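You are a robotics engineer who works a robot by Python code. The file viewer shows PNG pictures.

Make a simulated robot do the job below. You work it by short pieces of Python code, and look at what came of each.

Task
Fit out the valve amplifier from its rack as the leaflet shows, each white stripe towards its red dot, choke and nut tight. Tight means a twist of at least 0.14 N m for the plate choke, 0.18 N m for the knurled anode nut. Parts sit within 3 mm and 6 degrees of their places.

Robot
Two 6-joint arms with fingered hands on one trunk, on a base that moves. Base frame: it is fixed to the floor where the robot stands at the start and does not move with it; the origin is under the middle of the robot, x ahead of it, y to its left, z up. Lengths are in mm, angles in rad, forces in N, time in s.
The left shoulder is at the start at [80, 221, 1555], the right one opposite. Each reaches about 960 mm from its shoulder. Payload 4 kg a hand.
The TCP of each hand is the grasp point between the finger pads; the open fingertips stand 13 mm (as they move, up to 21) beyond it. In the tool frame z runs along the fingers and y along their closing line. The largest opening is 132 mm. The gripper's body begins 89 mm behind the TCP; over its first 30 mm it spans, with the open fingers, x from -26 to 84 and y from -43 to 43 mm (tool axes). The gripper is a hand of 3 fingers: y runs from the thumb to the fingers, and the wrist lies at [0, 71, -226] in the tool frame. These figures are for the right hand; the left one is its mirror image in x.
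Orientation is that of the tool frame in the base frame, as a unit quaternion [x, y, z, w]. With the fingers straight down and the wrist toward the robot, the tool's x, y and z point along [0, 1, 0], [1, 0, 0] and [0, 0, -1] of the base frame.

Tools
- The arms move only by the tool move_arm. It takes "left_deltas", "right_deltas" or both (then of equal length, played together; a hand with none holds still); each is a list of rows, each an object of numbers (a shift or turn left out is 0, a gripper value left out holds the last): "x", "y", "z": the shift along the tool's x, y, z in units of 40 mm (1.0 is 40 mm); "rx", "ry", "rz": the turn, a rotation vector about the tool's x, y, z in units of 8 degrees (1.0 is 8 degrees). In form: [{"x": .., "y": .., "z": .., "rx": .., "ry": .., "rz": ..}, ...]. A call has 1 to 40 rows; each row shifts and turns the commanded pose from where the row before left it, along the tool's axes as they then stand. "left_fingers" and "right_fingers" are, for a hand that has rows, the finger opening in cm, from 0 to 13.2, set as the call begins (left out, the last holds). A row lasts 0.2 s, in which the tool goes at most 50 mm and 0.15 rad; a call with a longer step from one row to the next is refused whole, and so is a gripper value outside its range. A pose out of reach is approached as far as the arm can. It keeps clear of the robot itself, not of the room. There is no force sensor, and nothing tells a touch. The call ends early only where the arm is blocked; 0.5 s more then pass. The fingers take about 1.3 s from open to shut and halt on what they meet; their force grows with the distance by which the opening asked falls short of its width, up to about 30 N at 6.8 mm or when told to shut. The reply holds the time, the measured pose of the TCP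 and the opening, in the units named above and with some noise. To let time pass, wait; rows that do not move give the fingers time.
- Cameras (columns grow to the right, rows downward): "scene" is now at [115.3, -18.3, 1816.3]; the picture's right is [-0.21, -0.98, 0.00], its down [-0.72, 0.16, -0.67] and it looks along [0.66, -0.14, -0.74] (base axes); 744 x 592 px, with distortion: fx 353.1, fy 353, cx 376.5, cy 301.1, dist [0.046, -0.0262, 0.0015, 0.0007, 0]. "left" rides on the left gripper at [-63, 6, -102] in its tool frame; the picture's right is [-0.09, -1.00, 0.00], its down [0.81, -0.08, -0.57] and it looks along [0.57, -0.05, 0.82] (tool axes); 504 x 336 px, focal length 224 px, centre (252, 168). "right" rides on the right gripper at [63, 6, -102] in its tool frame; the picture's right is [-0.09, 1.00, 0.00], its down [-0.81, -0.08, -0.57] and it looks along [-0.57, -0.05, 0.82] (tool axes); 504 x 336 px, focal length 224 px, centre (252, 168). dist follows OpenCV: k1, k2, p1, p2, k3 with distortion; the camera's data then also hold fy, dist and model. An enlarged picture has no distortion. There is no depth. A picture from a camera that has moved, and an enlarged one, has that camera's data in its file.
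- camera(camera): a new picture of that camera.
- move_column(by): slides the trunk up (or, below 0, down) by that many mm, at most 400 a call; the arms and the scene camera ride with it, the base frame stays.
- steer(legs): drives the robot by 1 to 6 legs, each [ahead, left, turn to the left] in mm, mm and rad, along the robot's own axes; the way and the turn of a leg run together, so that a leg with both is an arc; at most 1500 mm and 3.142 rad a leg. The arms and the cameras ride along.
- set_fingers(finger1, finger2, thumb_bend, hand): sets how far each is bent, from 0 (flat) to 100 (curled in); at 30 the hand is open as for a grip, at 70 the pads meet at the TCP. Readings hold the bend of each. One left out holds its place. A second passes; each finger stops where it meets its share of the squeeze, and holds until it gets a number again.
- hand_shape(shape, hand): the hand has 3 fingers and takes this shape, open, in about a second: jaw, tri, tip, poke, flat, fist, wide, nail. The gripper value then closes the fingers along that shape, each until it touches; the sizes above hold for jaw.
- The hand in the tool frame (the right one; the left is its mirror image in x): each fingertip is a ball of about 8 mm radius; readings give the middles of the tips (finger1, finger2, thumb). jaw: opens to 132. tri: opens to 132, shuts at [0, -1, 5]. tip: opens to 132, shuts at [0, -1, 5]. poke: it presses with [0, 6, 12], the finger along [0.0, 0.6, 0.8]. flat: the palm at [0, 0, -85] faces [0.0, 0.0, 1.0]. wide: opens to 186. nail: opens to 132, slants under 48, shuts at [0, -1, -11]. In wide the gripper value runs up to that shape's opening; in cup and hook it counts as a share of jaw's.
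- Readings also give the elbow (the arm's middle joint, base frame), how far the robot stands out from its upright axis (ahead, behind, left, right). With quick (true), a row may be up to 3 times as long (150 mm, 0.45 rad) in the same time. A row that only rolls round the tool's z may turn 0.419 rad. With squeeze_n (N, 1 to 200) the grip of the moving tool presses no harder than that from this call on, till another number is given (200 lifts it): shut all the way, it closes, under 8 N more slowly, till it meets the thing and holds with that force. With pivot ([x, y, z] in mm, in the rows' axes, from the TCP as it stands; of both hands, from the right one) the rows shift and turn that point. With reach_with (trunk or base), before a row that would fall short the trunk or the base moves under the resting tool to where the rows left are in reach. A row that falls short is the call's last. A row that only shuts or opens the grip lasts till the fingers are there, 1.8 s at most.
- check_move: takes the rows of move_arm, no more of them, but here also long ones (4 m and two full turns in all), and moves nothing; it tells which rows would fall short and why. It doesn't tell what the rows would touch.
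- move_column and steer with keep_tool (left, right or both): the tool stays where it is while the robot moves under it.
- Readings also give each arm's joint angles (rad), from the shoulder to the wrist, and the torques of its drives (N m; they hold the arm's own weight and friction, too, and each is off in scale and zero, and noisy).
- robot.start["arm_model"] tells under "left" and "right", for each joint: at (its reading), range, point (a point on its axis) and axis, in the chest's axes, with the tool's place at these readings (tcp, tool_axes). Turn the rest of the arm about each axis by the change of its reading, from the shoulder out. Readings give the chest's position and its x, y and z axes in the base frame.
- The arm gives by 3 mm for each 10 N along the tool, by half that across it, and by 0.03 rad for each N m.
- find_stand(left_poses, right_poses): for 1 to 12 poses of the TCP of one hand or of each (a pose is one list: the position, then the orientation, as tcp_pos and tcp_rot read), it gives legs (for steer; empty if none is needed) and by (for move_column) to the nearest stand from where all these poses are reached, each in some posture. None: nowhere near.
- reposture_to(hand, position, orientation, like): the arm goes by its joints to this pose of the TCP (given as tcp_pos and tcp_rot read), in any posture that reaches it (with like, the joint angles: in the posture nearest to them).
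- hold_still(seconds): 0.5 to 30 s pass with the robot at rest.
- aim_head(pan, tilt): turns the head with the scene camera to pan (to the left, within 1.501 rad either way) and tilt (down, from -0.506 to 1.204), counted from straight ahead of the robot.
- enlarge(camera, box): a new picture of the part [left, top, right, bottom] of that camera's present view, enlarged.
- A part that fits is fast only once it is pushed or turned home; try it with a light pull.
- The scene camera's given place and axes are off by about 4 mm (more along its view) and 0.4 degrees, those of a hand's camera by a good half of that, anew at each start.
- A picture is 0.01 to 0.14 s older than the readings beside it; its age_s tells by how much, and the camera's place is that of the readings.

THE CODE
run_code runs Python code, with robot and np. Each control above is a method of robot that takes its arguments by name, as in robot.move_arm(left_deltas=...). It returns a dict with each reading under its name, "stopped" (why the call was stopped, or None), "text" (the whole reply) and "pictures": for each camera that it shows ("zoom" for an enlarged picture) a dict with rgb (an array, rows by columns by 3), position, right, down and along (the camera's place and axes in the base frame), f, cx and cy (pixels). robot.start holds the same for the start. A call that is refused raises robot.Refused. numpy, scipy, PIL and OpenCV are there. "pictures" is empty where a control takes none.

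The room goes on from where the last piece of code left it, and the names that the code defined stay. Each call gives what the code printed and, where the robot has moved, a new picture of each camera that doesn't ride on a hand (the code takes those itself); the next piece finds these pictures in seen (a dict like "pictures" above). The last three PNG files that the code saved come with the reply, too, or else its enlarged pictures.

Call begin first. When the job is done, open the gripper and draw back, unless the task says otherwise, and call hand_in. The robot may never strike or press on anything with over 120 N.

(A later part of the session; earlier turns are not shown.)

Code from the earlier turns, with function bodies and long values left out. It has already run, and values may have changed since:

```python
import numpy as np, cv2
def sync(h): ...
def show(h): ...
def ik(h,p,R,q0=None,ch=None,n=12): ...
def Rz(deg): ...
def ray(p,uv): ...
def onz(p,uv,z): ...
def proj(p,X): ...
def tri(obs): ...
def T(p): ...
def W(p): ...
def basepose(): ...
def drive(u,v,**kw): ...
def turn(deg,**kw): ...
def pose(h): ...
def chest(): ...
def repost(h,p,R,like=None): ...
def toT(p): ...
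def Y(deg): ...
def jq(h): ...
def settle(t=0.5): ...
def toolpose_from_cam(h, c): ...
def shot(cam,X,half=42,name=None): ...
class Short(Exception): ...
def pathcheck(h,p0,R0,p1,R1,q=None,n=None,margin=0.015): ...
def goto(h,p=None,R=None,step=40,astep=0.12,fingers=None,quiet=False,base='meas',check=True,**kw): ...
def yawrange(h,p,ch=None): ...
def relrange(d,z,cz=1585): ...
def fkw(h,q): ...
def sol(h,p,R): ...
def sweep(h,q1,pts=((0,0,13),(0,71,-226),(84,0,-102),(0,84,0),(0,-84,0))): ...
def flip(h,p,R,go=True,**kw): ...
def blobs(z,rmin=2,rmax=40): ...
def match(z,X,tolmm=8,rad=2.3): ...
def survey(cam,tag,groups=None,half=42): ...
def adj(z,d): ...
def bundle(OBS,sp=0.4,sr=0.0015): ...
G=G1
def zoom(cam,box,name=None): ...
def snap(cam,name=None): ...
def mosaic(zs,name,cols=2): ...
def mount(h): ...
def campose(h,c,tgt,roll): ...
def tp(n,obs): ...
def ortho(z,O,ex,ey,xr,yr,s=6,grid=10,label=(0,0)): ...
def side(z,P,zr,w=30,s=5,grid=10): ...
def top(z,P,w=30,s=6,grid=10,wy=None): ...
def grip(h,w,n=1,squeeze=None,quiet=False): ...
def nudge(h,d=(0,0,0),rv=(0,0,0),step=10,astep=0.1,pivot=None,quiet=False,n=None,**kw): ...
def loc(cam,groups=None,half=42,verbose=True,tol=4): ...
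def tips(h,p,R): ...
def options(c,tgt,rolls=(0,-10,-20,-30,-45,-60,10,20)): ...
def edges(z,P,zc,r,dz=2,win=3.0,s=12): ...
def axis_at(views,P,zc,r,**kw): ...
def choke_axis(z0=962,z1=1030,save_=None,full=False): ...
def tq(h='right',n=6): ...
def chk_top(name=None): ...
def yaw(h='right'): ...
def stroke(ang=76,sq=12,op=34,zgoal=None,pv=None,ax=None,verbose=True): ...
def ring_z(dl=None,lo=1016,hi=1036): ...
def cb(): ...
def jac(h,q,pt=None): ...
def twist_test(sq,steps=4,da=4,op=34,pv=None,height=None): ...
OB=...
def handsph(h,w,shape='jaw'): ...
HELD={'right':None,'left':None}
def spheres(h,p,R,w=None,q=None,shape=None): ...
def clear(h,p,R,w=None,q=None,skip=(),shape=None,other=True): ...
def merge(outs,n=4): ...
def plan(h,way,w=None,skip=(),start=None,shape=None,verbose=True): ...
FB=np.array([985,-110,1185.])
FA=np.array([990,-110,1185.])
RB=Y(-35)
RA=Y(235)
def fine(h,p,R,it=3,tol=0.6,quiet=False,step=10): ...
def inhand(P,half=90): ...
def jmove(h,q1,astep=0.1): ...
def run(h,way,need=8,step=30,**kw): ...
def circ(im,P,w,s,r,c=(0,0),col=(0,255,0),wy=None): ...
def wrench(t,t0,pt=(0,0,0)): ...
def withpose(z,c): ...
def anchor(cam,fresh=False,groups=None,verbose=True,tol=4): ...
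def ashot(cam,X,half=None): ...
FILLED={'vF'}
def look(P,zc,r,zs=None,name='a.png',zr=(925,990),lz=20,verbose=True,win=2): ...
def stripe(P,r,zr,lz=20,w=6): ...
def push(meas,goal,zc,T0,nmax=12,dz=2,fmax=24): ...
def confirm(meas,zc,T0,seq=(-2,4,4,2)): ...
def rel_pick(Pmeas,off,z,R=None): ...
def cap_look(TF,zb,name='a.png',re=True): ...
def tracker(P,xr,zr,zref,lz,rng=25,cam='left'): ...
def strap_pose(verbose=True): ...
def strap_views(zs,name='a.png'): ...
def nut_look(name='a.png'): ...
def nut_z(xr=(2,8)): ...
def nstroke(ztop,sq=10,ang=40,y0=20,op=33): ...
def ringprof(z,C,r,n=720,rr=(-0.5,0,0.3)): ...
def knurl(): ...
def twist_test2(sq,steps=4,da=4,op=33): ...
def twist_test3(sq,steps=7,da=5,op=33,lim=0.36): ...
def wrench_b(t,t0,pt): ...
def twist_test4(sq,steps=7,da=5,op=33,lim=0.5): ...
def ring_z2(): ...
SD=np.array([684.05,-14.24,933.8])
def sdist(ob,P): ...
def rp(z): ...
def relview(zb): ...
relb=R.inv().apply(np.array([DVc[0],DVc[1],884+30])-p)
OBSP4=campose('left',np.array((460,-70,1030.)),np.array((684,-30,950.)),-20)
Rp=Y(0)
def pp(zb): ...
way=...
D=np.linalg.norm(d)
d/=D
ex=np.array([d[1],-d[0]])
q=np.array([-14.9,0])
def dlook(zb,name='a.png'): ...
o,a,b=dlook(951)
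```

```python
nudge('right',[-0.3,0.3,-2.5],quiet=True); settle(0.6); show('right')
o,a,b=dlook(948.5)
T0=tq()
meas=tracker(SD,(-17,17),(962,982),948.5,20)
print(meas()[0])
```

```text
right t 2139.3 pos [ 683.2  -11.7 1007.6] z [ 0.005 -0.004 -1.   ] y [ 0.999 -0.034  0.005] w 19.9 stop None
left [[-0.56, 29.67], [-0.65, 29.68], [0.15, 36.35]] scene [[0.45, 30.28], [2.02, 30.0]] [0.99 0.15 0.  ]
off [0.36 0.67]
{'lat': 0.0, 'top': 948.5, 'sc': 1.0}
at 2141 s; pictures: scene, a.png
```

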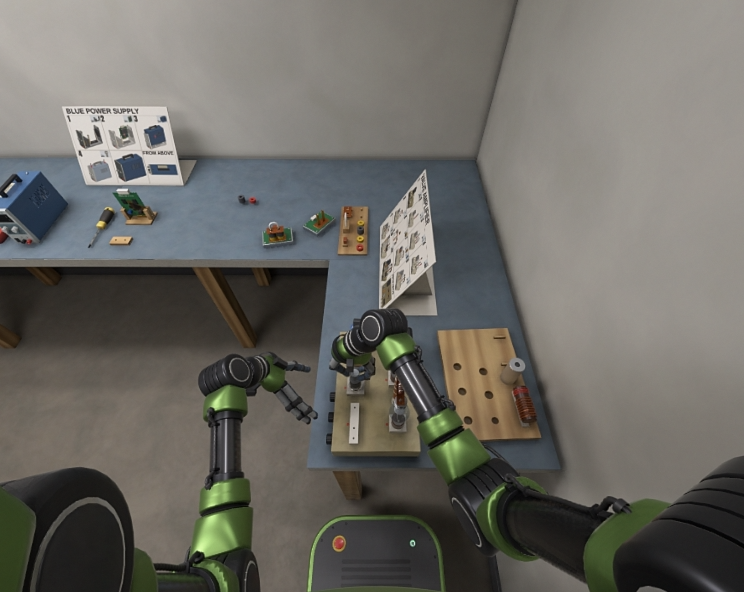

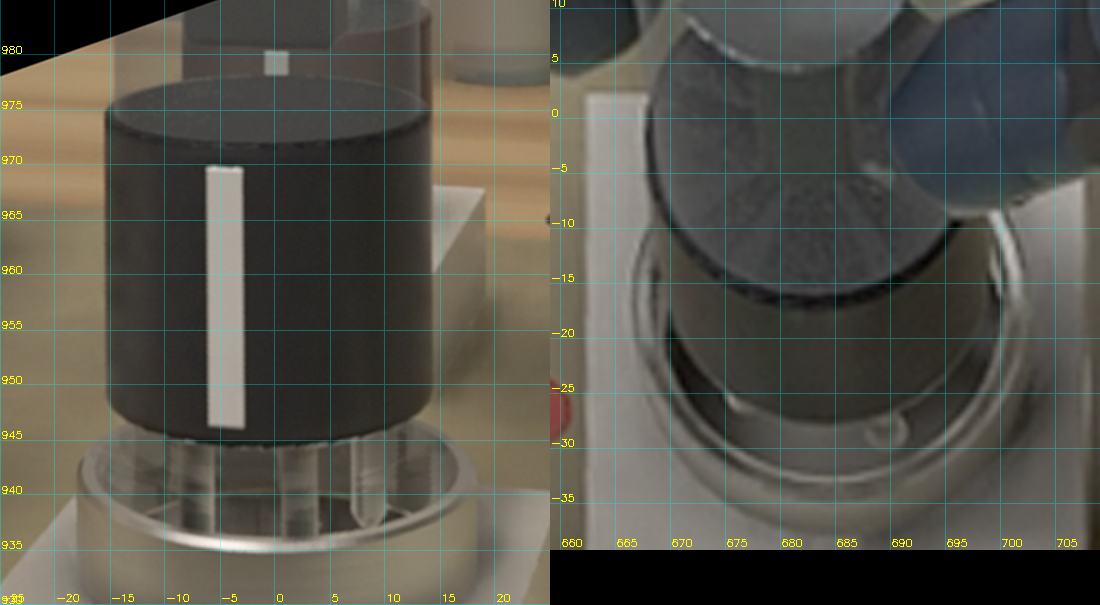

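```python
nudge('right',[-0.1,-0.45,-1.0],quiet=True); settle(0.5); print(meas()[0],wrench(tq(),T0)); show('right')
zc=947.5
zc,s,a=push(meas,940.5,zc,T0,nmax=5,dz=1.5,fmax=7)
o,a,b=dlook(s['top'])
```

```text
{'lat': 0.75, 'top': 947.5, 'sc': 0.95} [-0.69  1.08 -0.84 -0.25 -0.04  0.07]
right t 2143.9 pos [ 683.4  -13.6 1006.3] z [ 0.005 -0.004 -1.   ] y [ 0.999 -0.034  0.005] w 19.9 stop None
946.0 {'lat': 0.62, 'top': 946.12, 'sc': 0.94} [-0.14  1.53 -1.22 -0.31  0.08  0.12] [ 682.3  -11.4 1005.2]
944.5 {'lat': 0.62, 'top': 944.38, 'sc': 0.93} [-0.24  1.19 -1.06 -0.28  0.2   0.1 ] [ 683.7  -12.7 1003.3]
943.0 {'lat': 0.5, 'top': 943.75, 'sc': 0.93} [-0.89  0.66 -1.9  -0.15  0.13  0.05] [ 683.2  -12.2 1002.9]
941.5 {'lat': 0.38, 'top': 942.5, 'sc': 0.93} [-1.03  0.96 -4.29 -0.22  0.04  0.11] [ 682.5  -11.8 1000.9]
940.0 {'lat': 0.25, 'top': 942.12, 'sc': 0.92} [-0.65  1.21 -4.59 -0.25  0.18  0.13] [ 682.1  -11.6 1000.7]
left [[-0.17, 29.61], [-0.37, 29.72], [0.13, 36.36]] scene [[-0.19, 30.18], [0.8, 30.26]] [0.99 0.15 0.  ]
off [-0.21  0.12]
at 2158 s; pictures: scene, a.png
```

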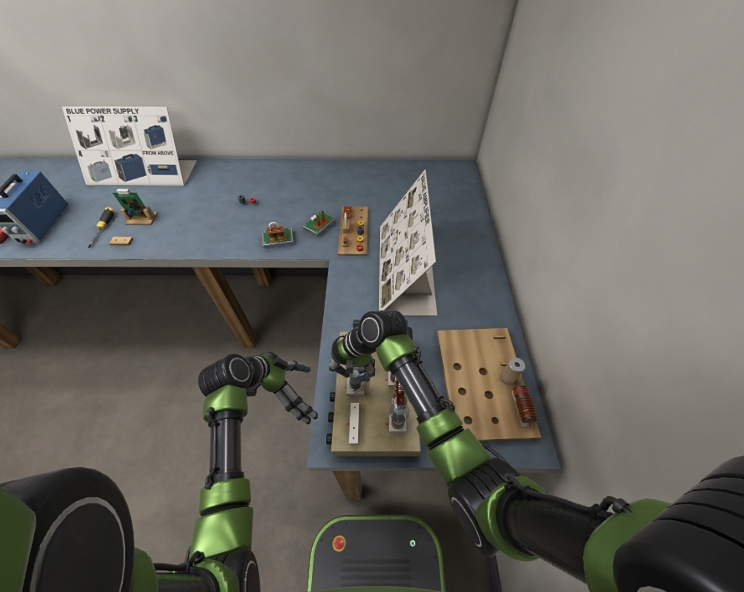

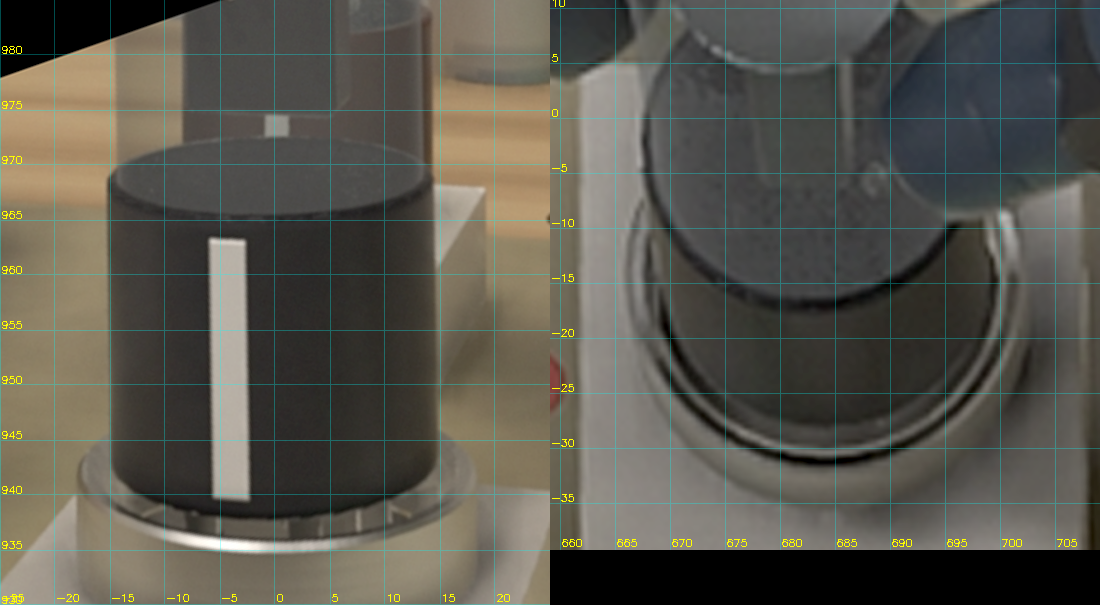

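```python
nudge('right',[0.7,-0.7,-1.0],quiet=True); settle(0.5); zc-=1; print(meas()[0],wrench(tq(),T0))
zc,s,a=push(meas,934.2,zc,T0,nmax=9,dz=2,fmax=19)
o,a,b=dlook(s['top'])
```

```text
{'lat': 0.5, 'top': 941.62, 'sc': 0.91} [-1.4   2.63 -6.77 -0.56  0.03  0.23]
937.0 {'lat': 0.5, 'top': 938.75, 'sc': 0.89} [-0.94  0.3  -5.72 -0.06  0.16  0.06] [683.1 -12.7 998.7]
935.0 {'lat': 0.62, 'top': 938.38, 'sc': 0.88} [-1.06  1.98 -7.8  -0.45  0.18  0.21] [682.9 -13.8 997.4]
933.0 {'lat': 0.75, 'top': 938.12, 'sc': 0.88} [-0.95  1.92 -9.33 -0.45  0.02  0.24] [683.7 -13.5 996.6]
931.0 {'lat': 0.25, 'top': 937.5, 'sc': 0.89} [ -1.58   3.25 -12.48  -0.64  -0.01   0.25] [682.5 -12.8 994.7]
929.0 {'lat': 0.12, 'top': 936.5, 'sc': 0.88} [ -0.42   1.39 -14.17  -0.27   0.13   0.13] [684.1 -11.2 994.4]
927.0 {'lat': 0.38, 'top': 933.38, 'sc': 0.86} [ -0.13   2.43 -12.54  -0.47   0.15   0.22] [684.6 -12.  993.2]
left [[-0.07, 29.66], [-0.29, 29.61], [0.11, 36.32]] scene [[0.47, 30.2], [2.24, 30.01]] [0.99 0.15 0.  ]
off [0.45 0.18]
at 2178 s; pictures: scene, a.png
```

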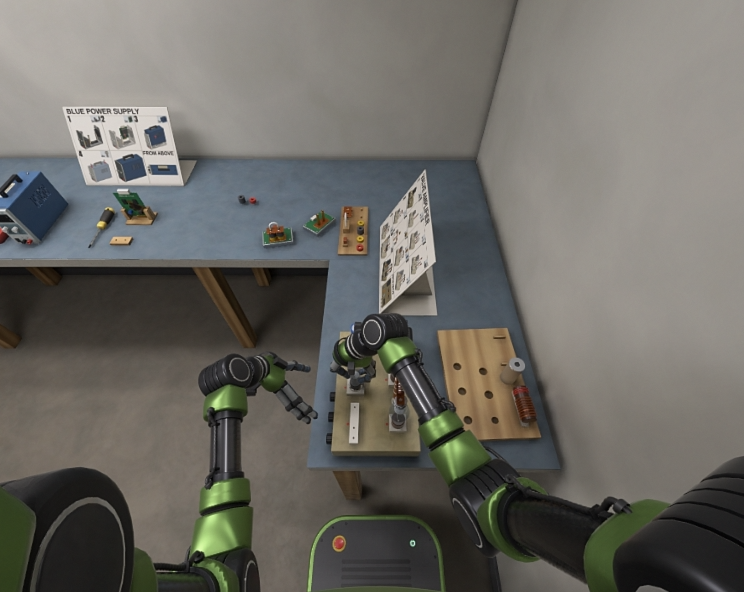

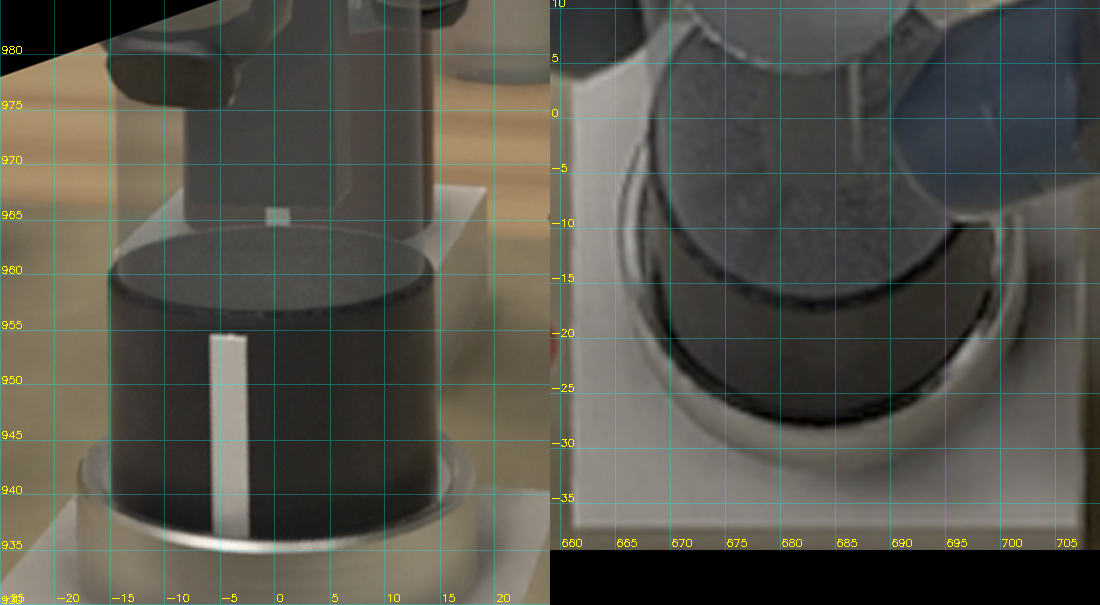

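```python
nudge('right',[0,-0.6,0],quiet=True)
zc,s,a=confirm(meas,zc,T0,seq=(-2,4,4,3,1.5))
mosaic([side(a,SD,(930,985),25,11,5)],'a.png')
```

```text
925.0 {'lat': 0.62, 'top': 932.5, 'sc': 0.86} [ -0.26   3.98 -15.34  -0.7    0.05   0.3 ]
929.0 {'lat': 0.62, 'top': 932.38, 'sc': 0.86} [-0.31  3.22 -9.66 -0.76  0.15  0.3 ]
933.0 {'lat': 1.0, 'top': 932.38, 'sc': 0.85} [ 2.12  0.44  0.89 -0.11  0.25  0.07]
936.0 {'lat': 0.88, 'top': 932.62, 'sc': 0.85} [ 1.34  0.03  7.6   0.11  0.22 -0.02]
937.5 {'lat': 1.12, 'top': 932.88, 'sc': 0.85} [ 1.42  0.17  9.1  -0.01  0.22  0.01]
at 2193 s; pictures: scene, a.png
```

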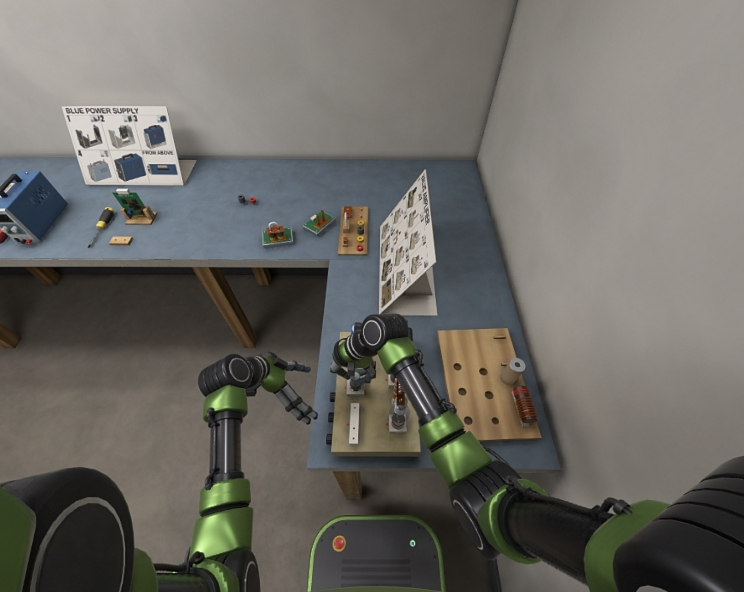

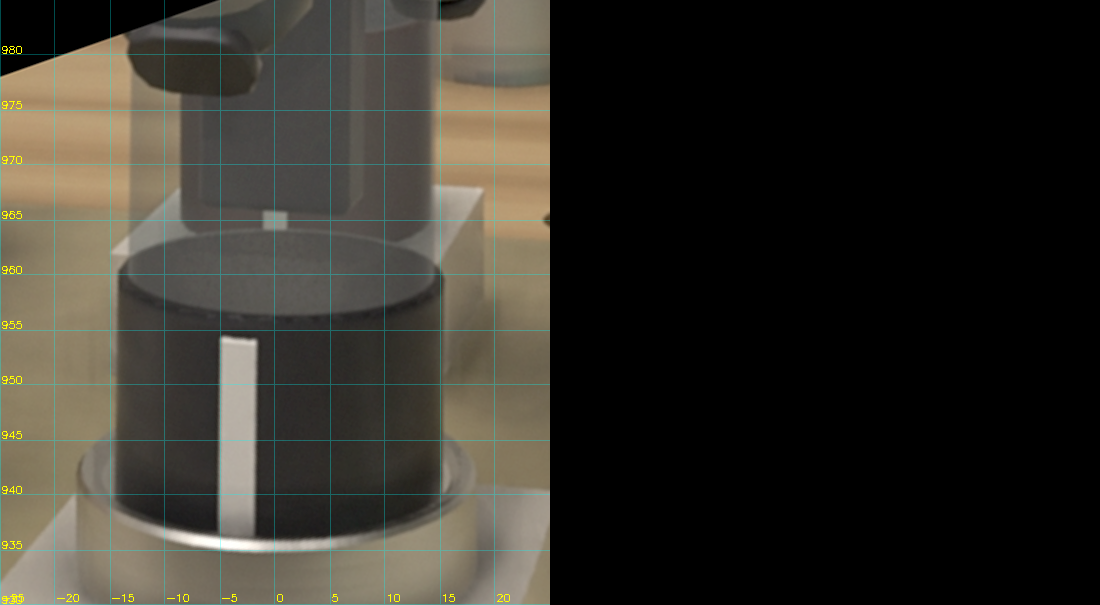

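```python
nudge('right',[0,0.5,0],quiet=True)
zc,s,a=confirm(meas,zc,T0,seq=(-5,-4,-3,4,2.5))
grip('right',42,n=5); settle(0.5); HELD['right']=None
OB['drv']=('cyl',SD[:2].copy(),15,934,1012); FILLED.add('drv')
print(meas()[0])
nudge('right',[0,0,60],step=10); settle(0.5); print(meas()[0])
a=ashot('left',SD+[0,0,40],62)
mosaic([side(a,SD,(925,1020),30,7,5)],'a.png')
```

```text
932.5 {'lat': 1.0, 'top': 933.0, 'sc': 0.85} [ 0.29  0.41 -3.89 -0.36  0.09  0.17]
928.5 {'lat': 0.75, 'top': 932.75, 'sc': 0.86} [ 0.66  0.64 -9.39 -0.16  0.2   0.11]
925.5 {'lat': 0.38, 'top': 932.38, 'sc': 0.86} [ -0.58   5.05 -16.66  -0.69   0.14   0.28]
929.5 {'lat': 0.75, 'top': 932.25, 'sc': 0.86} [-0.2   3.96 -8.35 -0.81  0.07  0.32]
932.0 {'lat': 0.88, 'top': 932.38, 'sc': 0.86} [ 1.12  1.74 -3.62 -0.37  0.04  0.16]
w 42.6 bend [57.0, 57.0, 57.0] tips [[11.9, 29.7, 5.2], [-11.5, 29.4, 4.5], [-0.5, -29.3, 3.7]] None
{'lat': 0.75, 'top': 932.38, 'sc': 0.86}
right t 2212.0 pos [ 683.8  -12.4 1049.7] z [-0.001 -0.002 -1.   ] y [ 0.999 -0.036 -0.001] w 42.6 stop None
{'lat': 0.75, 'top': 932.38, 'sc': 0.85}
at 2212 s; pictures: scene, a.png
```

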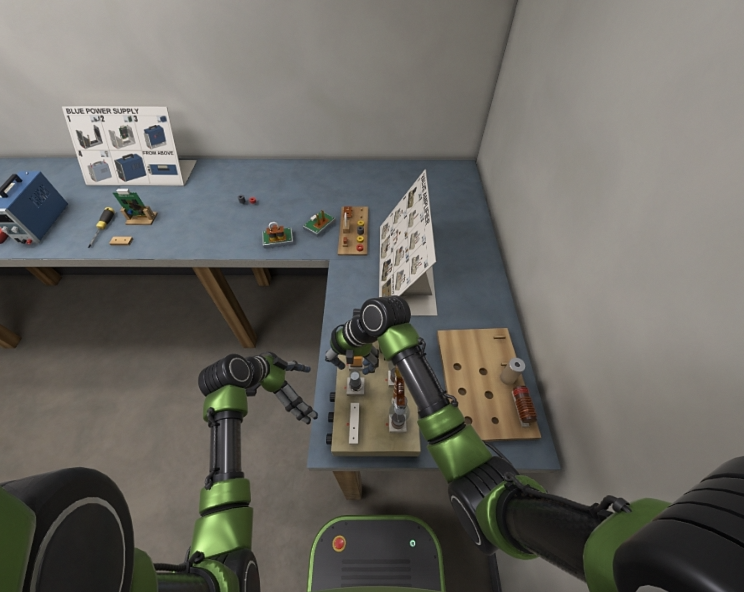

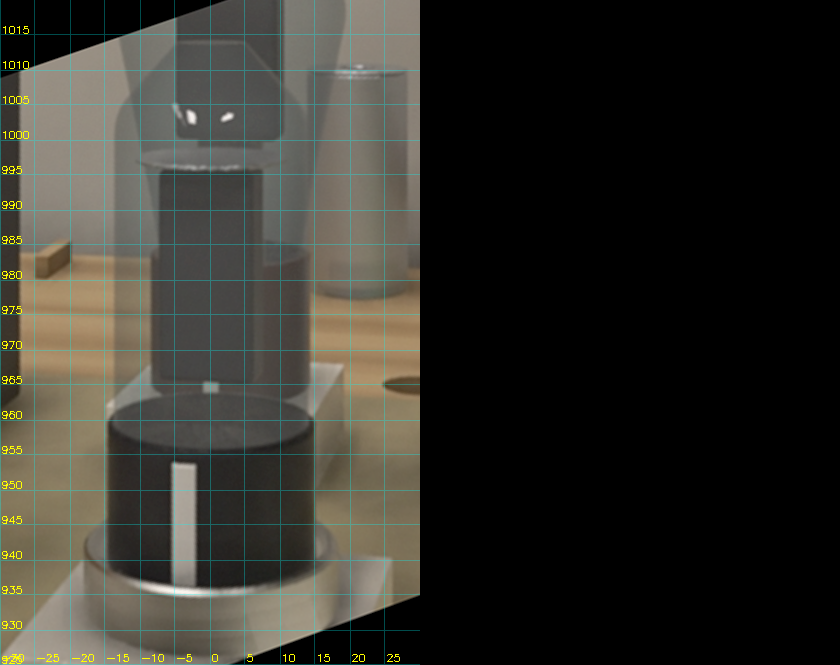

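```python
OB['drv']=('cyl',SD[:2].copy(),15,934,1015)
CN=np.array([1114.6,31.3])
for yw in (183,200,165):
  for z in (960,):
    P=np.r_[CN,z]-Y(yw).apply([0,1.3,0]); q=sol('right',P,Y(yw))
    print(yw,z,q.round(2),merge([clear('right',P,Y(yw),54,q,skip=('can',))]))
P=np.array([682.7,-14.2,1010]); print(merge([clear('right',P,Y(0),54,sol('right',P,Y(0)),skip=('drv',))]))
grip('right',54,n=3,squeeze=18)
way=[([684,-10,1130],Y(0)),([700,90,1160],Y(0)),([900,100,1160],Y(-10)),(FB,RB),('j',FA,RA),([1090,31,1080],Y(183)),([1115.9,31.3,1020],Y(183),15)]
run('right',way); settle(0.8)
z1=shot('right',np.r_[CN,940],80)
mosaic([top(z1,np.r_[CN,974],30,9,5),top(z1,np.r_[CN,884],30,9,5)],'a.png')
c=snap('right','b.png')
```

```text
183 960 [ 0.2   0.18  0.    1.4  -0.68 -1.42 -1.76] [('wall', 'thumb', 22), ('coil', 'finger', 33), ('coilbase', 'finger', 54), ('rack', 'finger', 62)]
200 960 [ 0.22  0.12  0.    1.46 -0.61 -1.24 -2.03] [('coil', 'finger', 24), ('wall', 'thumb', 26), ('coilbase', 'finger', 49), ('bar2', 'thumb', 59)]
165 960 [ 0.19  0.24  0.    1.31 -0.7  -1.6  -1.5 ] [('wall', 'thumb', 24), ('coil', 'thumb', 29), ('coilbase', 'thumb', 50), ('bar2', 'finger', 58)]
[('vF', 'finger', 16), ('capF', 'finger', 28), ('choke', 'finger', 35), ('vFt', 'finger', 37)]
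w 54.0 bend [54.0, 54.0, 54.0] tips [[11.4, 35.7, 4.7], [-12.1, 34.8, 6.0], [-0.3, -36.3, 3.5]] None
  [ 684.  -10. 1130.] [-0.47  0.25  0.    1.8   0.61 -1.67  2.23] [('vF', 'finger', 27), ('capF', 'finger', 30), ('nutF', 'finger', 32), ('resF', 'finger', 32)]
  [ 700.   90. 1160.] [-0.36  0.49  0.    1.53  0.65 -1.7   2.13] [('resF', 'finger', 55), ('nutF', 'finger', 59), ('capF', 'finger', 62), ('strap', 'finger', 62)]
  [ 900.  100. 1160.] [ 0.03  0.4   0.    1.68  0.73 -1.86  2.02] [('strap', 'finger', 79), ('capF', 'finger', 79), ('capFp', 'finger', 80), ('resF', 'finger', 86)]
  [ 985. -110. 1185.] [ 0.32 -0.12  0.    2.43  0.73 -1.96  2.28] [('wall', 'wrist', 99), ('strap', 'thumb', 108), ('capF', 'thumb', 109), ('resF', 'thumb', 111)]
  [ 990. -110. 1185.] [-0.04 -0.2   0.    2.5  -0.4  -1.71 -2.67] [('wall', 'wrist', 99), ('nutF', 'finger', 124), ('resN', 'finger', 128), ('chokestud', 'finger', 135)]
  [1090.   31. 1080.] [ 0.14  0.19  0.    1.73 -0.69 -1.72 -1.94] [('wall', 'thumb', 48), ('can', 'thumb', 92), ('coil', 'thumb', 128), ('coilbase', 'thumb', 166)]
  [1116.   31. 1020.] [ 0.2   0.17  0.    1.57 -0.67 -1.55 -1.87] [('wall', 'thumb', 22), ('can', 'finger', 34), ('coil', 'finger', 74), ('coilbase', 'finger', 108)]
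right t 2235.3 pos [1114.    31.1 1020.5] z [-0.003  0.002 -1.   ] y [-0.999 -0.052  0.003] w 54.1 stop None
at 2236 s; pictures: scene, a.png, b.png
```

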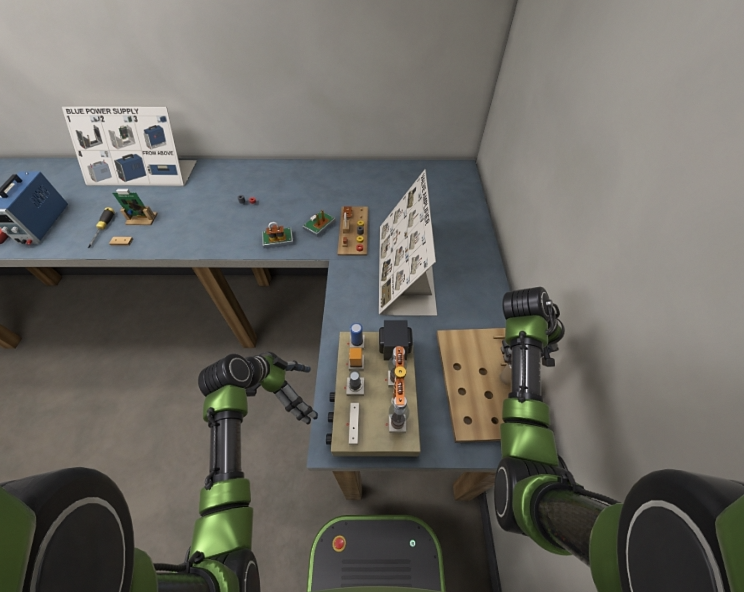

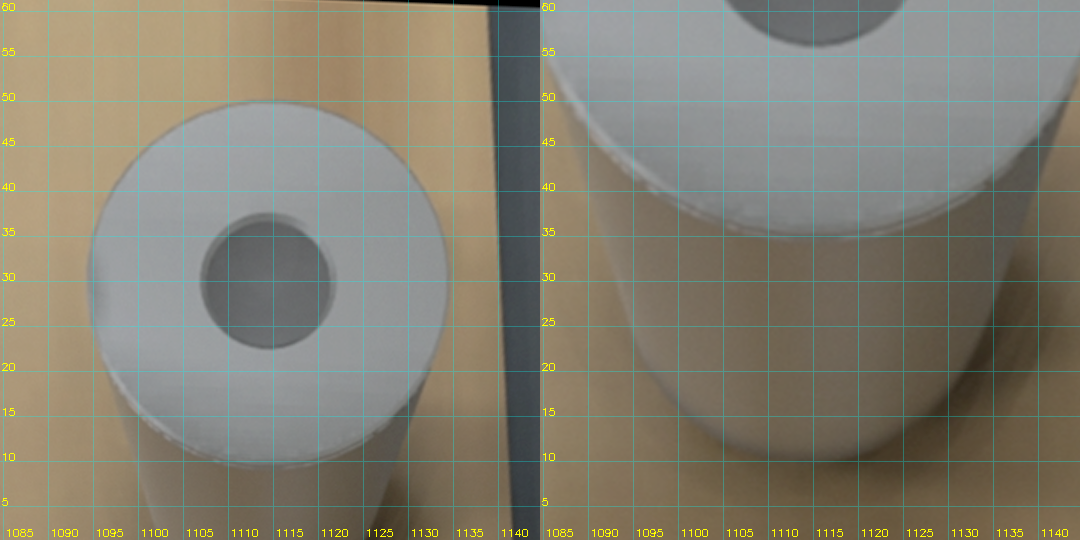

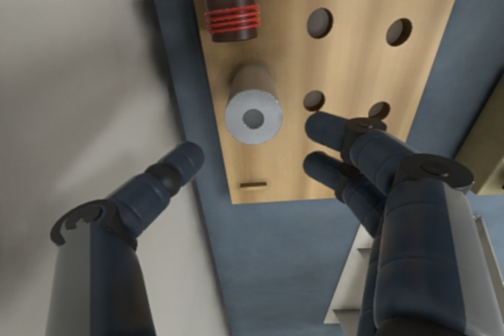

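```python
CN=np.array([1114.4,30.1])
rel_pick(CN,1.3,992)
z0=shot('right',np.r_[CN,960],90)
rel_pick(CN,1.3,957)
z1=shot('right',np.r_[CN,960],110)
mosaic([top(z0,np.r_[CN,974],30,9,5),top(z1,np.r_[CN,974],30,9,5)],'a.png')
c=snap('right','b.png')
```

```text
right t 2238.6 pos [1115.4   28.6  989.9] z [-0.002  0.001 -1.   ] y [-0.999 -0.052  0.002] w 54.1 stop None
right t 2241.3 pos [1117.6   31.3  958.5] z [-0.002  0.001 -1.   ] y [-0.999 -0.052  0.002] w 54.1 stop None
at 2241 s; pictures: scene, a.png, b.png
```

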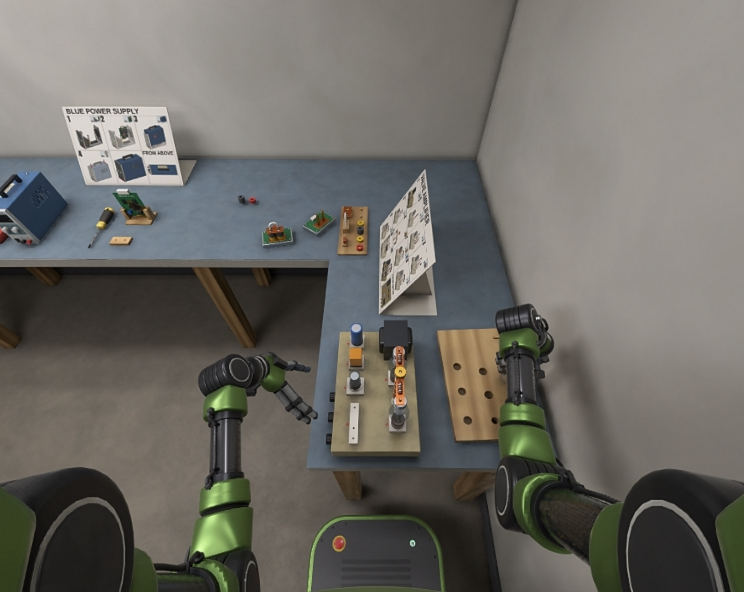

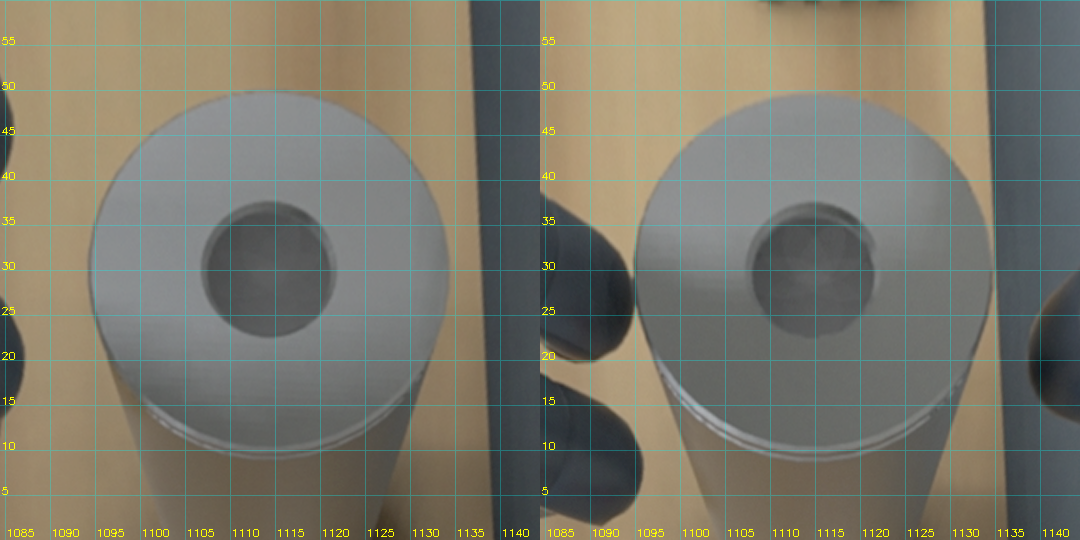

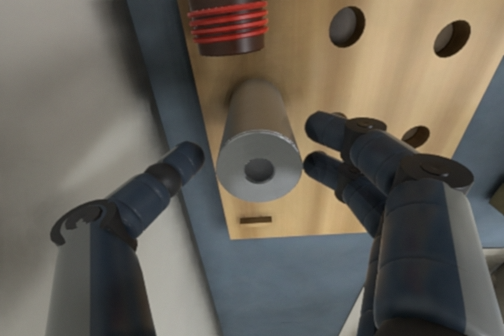

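```python
nudge('right',[-1.6,-0.9,-1],quiet=True); settle(0.5); show('right')
grip('right',0,n=8,squeeze=18); settle(0.5); show('right')
PK=pose('right')
z1=shot('right',np.r_[CN,960],110)
T0=tq()
nudge('right',[0,0,6],step=3); settle(0.5); print(wrench(tq(),T0))
nudge('right',[0,0,30],step=5); settle(0.6); show('right'); print(wrench(tq(),T0))
z2=shot('right',np.r_[CN,990],110)
dz=pose('right')[0][2]-PK[0][2]
mosaic([top(z1,np.r_[CN,974],30,9,5),top(z2,np.r_[CN,974+dz],30,9,5)],'a.png')
c=snap('right','b.png')
```

```text
right t 2242.3 pos [1115.8   31.4  957.8] z [-0.002  0.001 -1.   ] y [-0.999 -0.052  0.002] w 54.1 stop None
w 33.9 bend [60.0, 60.0, 60.0] tips [[12.7, 23.8, 5.0], [-11.8, 24.9, 4.8], [-0.3, -22.7, 3.2]] None
right t 2245.5 pos [1115.9   31.4  957.7] z [-0.002  0.001 -1.   ] y [-0.999 -0.052  0.002] w 33.9 stop None
right t 2248.1 pos [1114.4   30.5  962.4] z [-0.002  0.001 -1.   ] y [-0.999 -0.052  0.002] w 33.9 stop None
[ 0.94 -0.32 -0.45  0.15  0.18  0.05]
right t 2252.0 pos [1115.1   30.6  991.5] z [-0.002  0.001 -1.   ] y [-0.999 -0.052  0.002] w 33.7 stop None
right t 2252.6 pos [1115.2   30.6  991.5] z [-0.002  0.001 -1.   ] y [-0.999 -0.052  0.002] w 33.7 stop None
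[ 0.77 -2.3   0.98  0.57  0.22  0.19]
at 2254 s; pictures: scene, a.png, b.png
```

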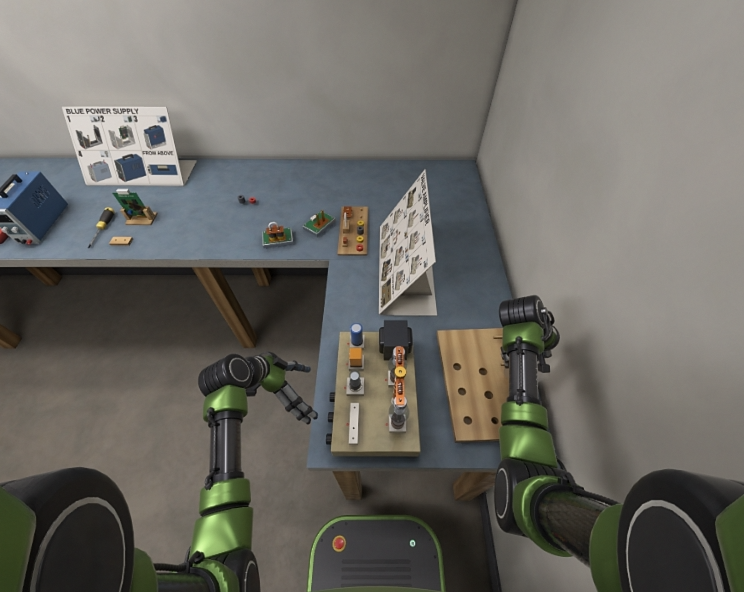

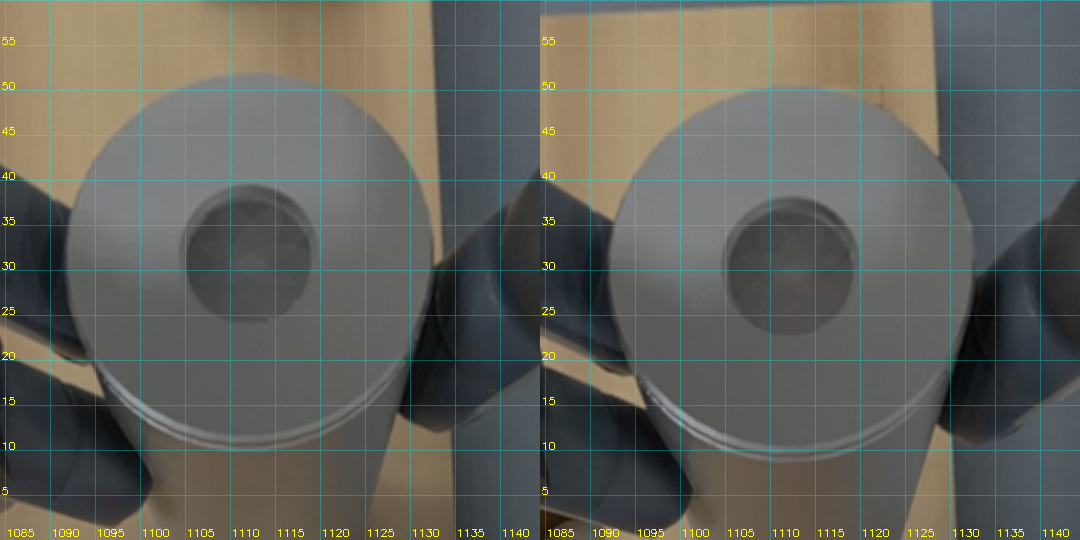

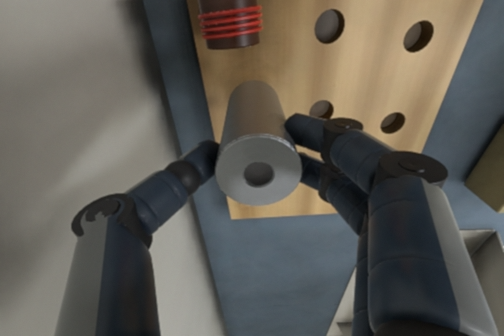

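```python
p,R=pose('right')
OB.pop('can',None)
CNc=np.array([1112.5,30.5])
HELD['right']=[np.r_[R.inv().apply(np.array([CNc[0],CNc[1],z+dz])-p),r] for z,r in [(960,22),(940,22),(920,22),(900,22),(892,22)]]
relb=R.inv().apply(np.array([CNc[0],CNc[1],884+dz])-p); print(relb)
Rp=Y(0)
def pp(zb): return np.r_[SD[:2],zb]-Rp.apply(relb)
way=[([1110,30,1070],Y(183),15),(FA,RA),('j',FB,RB),([900,100,1190],Y(-10)),([690,90,1190],Rp),(pp(1100),Rp),(pp(1040),Rp,15)]
run('right',way)
settle(0.8); fine('right',pp(1030),Rp)
anchor('left'); anchor('scene')
a=ashot('left',SD+[0,0,110],100); b=ashot('scene',SD+[0,0,110])
mosaic([side(a,SD,(985,1125),35,6,5),side(b,SD,(930,1130),35,5,5)],'a.png')
c=snap('left','c.png')
```

```text
[ 0.01083131  2.52022621 73.70395526]
  [1110.   30. 1070.] [ 0.18  0.19  0.    1.7  -0.68 -1.67 -1.95] [('coil', 'held', 19), ('coilbase', 'held', 28), ('wall', 'thumb', 30), ('rack', 'held', 33)]
  [ 990. -110. 1185.] [-0.04 -0.2   0.    2.5  -0.4  -1.71 -2.67] [('wall', 'thumb', 41), ('coil', 'held', 53), ('coilbase', 'held', 88), ('bar2', 'held', 104)]
  [ 985. -110. 1185.] [ 0.31 -0.11  0.    2.42  0.72 -1.96  2.28] [('nutF', 'held', 75), ('resF', 'held', 80), ('strap', 'held', 86), ('chokestud', 'held', 87)]
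  [ 900.  100. 1190.] [ 0.02  0.43  0.    1.71  0.74 -1.91  2.07] [('wall', 'wrist', 103), ('capF', 'held', 104), ('vF', 'held', 104), ('strap', 'held', 105)]
  [ 690.   90. 1190.] [-0.37  0.53  0.    1.55  0.65 -1.74  2.18] [('capF', 'held', 59), ('strap', 'held', 61), ('capFp', 'held', 66), ('vF', 'held', 67)]
  [ 682.  -14. 1174.] [-0.48  0.29  0.    1.88  0.62 -1.76  2.3 ] [('drv', 'held', 71), ('capF', 'held', 75), ('vF', 'held', 76), ('strap', 'held', 79)]
  [ 682.  -14. 1114.] [-0.48  0.23  0.    1.78  0.61 -1.63  2.21] [('drv', 'held', 11), ('nutF', 'finger', 55), ('resF', 'finger', 58), ('capF', 'finger', 59)]
right t 2276.2 pos [ 683.1  -14.3 1115.5] z [ 0.002 -0.001 -1.   ] y [ 1.    -0.003  0.002] w 32.8 stop None
right t 2280.5 pos [ 681.6  -12.8 1102.3] z [-0.005 -0.003 -1.   ] y [ 1.    -0.002 -0.005] w 32.8 stop None
left holes {'coil': 3} err [0.14 0.14] d [-0.0067 -0.0235  0.052   0.      0.     -0.    ]
scene holes {'coil': 3} err [0.09 0.14] d [ 0.0271 -0.0141  0.0672  0.0002  0.0001 -0.0003]
at 2280 s; pictures: scene, a.png, c.png
```

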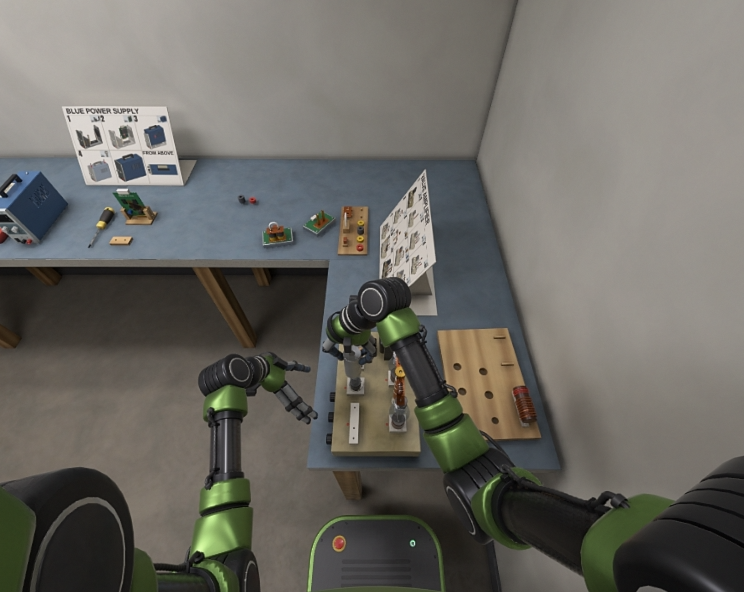

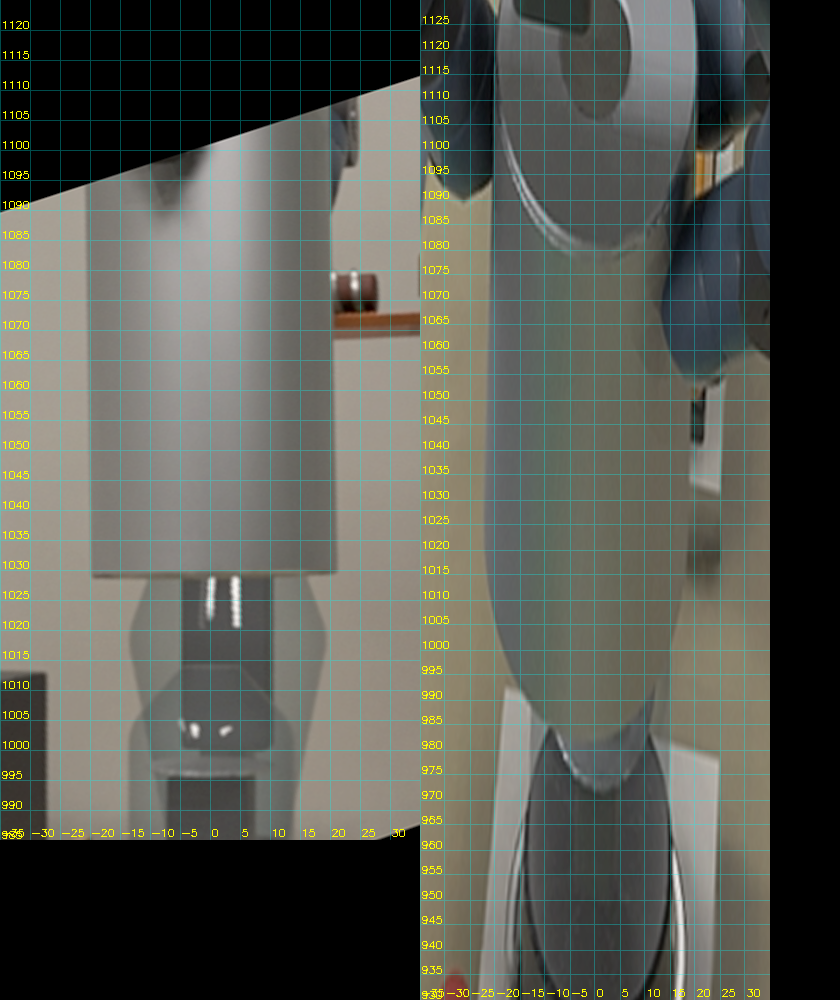

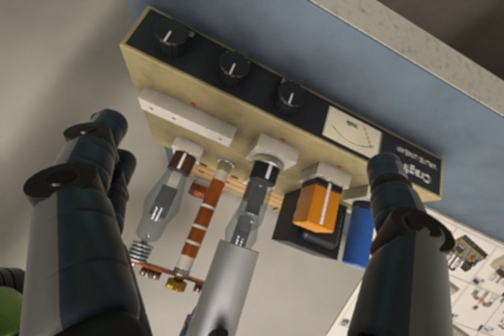

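```python
nudge('right',[1.7,1.0,0],[1.33,-1.2,0],pivot=relb,quiet=True); settle(0.6); show('right')
def clook(zb,name='a.png'):
    anchor('left',verbose=False); anchor('scene',verbose=False)
    a=ashot('left',np.r_[SD[:2],zb+20],75); b=ashot('scene',np.r_[SD[:2],zb+30])
    L=[edges(a,SD,zb+h,20.35,win=3)for h in (8,25,50)]; Sx=[edges(b,SD,zb+h,20.35,win=3) for h in (4,20,88)]
    print('left',np.round([l[:2] for l in L],2).tolist(),'scene',np.round([l[:2] for l in Sx],2).tolist())
    o=np.linalg.solve(np.array([L[0][2][:2],Sx[0][2][:2]]),[L[0][0],Sx[0][0]]); print('off',o.round(2))
    mosaic([side(a,SD,(max(925,zb-35),zb+65),30,7,5),side(b,SD,(zb-70,zb+110),30,5,5)],name)
    return o,a,b
o,a,b=clook(1029)
```

```text
right t 2281.6 pos [ 681.3  -13.2 1102.5] z [ 0.012  0.024 -1.   ] y [ 1.    -0.     0.012] w 32.8 stop None
left [[-0.41, 40.91], [-0.36, 40.9], [-0.31, 40.83]] scene [[-0.72, 40.68], [-0.65, 40.79], [-0.55, 40.14]]
off [-0.76  0.24]
at 2282 s; pictures: scene, a.png
```

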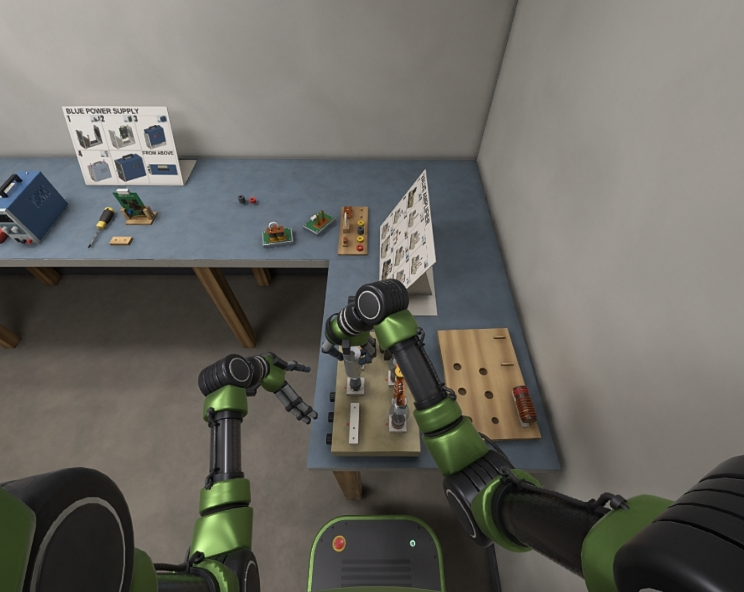

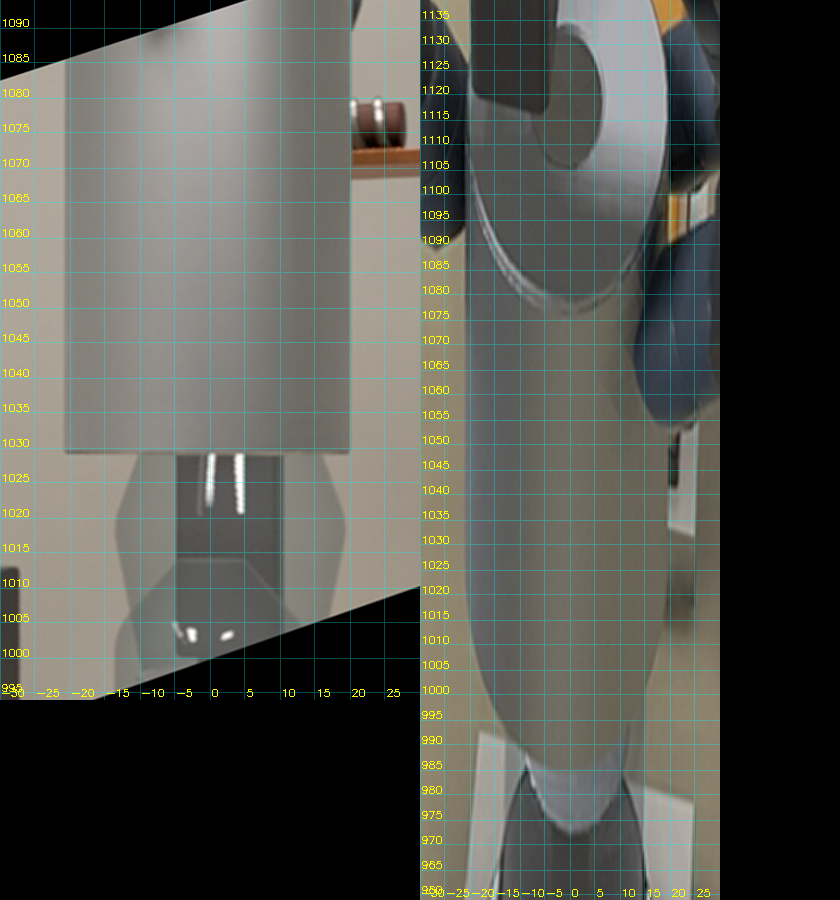

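```python
T0=tq()
nudge('right',[0.7,-0.2,0],quiet=True)
nudge('right',[0,0,-30],step=6); settle(0.5)
o,a,b=clook(999); print(wrench(tq(),T0))
if np.linalg.norm(o)<2.5:
    nudge('right',np.r_[-0.7*o,0],quiet=True); nudge('right',[0,0,-28],step=6); settle(0.5)
    o,a,b=clook(971); print(wrench(tq(),T0))
if np.linalg.norm(o)<2.5:
    nudge('right',np.r_[-0.7*o,0],quiet=True); nudge('right',[0,0,-23],step=5); settle(0.5)
    o,a,b=clook(948); print(wrench(tq(),T0))
```

```text
right t 2285.3 pos [ 682.9  -14.1 1070.9] z [ 0.012  0.024 -1.   ] y [ 1.    -0.     0.012] w 32.8 stop None
left [[-0.13, 40.67], [-0.07, 40.67], [-0.02, 40.71]] scene [[0.36, 40.64], [0.46, 40.67], [0.62, 40.1]]
off [0.33 0.21]
[ 0.14 -0.56  0.66  0.12 -0.02 -0.01]
right t 2290.4 pos [ 683.3  -14.7 1044.8] z [ 0.012  0.024 -1.   ] y [ 1.    -0.002  0.012] w 32.8 stop None
left [[-0.39, 40.51], [0.06, 40.54], [0.73, 40.55]] scene [[0.89, 41.26], [1.64, 41.07], [1.49, 40.42]]
off [0.81 0.6 ]
[ 1.6  -1.19  0.2   0.29  0.32 -0.06]
right t 2294.4 pos [ 682.2  -14.6 1021.5] z [ 0.012  0.024 -1.   ] y [ 1.    -0.002  0.012] w 33.3 stop None
left [[-0.64, 40.82], [-0.46, 40.68], [-0.12, 40.76]] scene [[0.07, 40.57], [2.75, 41.37], [-0.06, 40.18]]
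off [-0.03  0.65]
[ 1.71 -2.24  1.42  0.46  0.29 -0.09]
at 2297 s; pictures: scene, a.png
```

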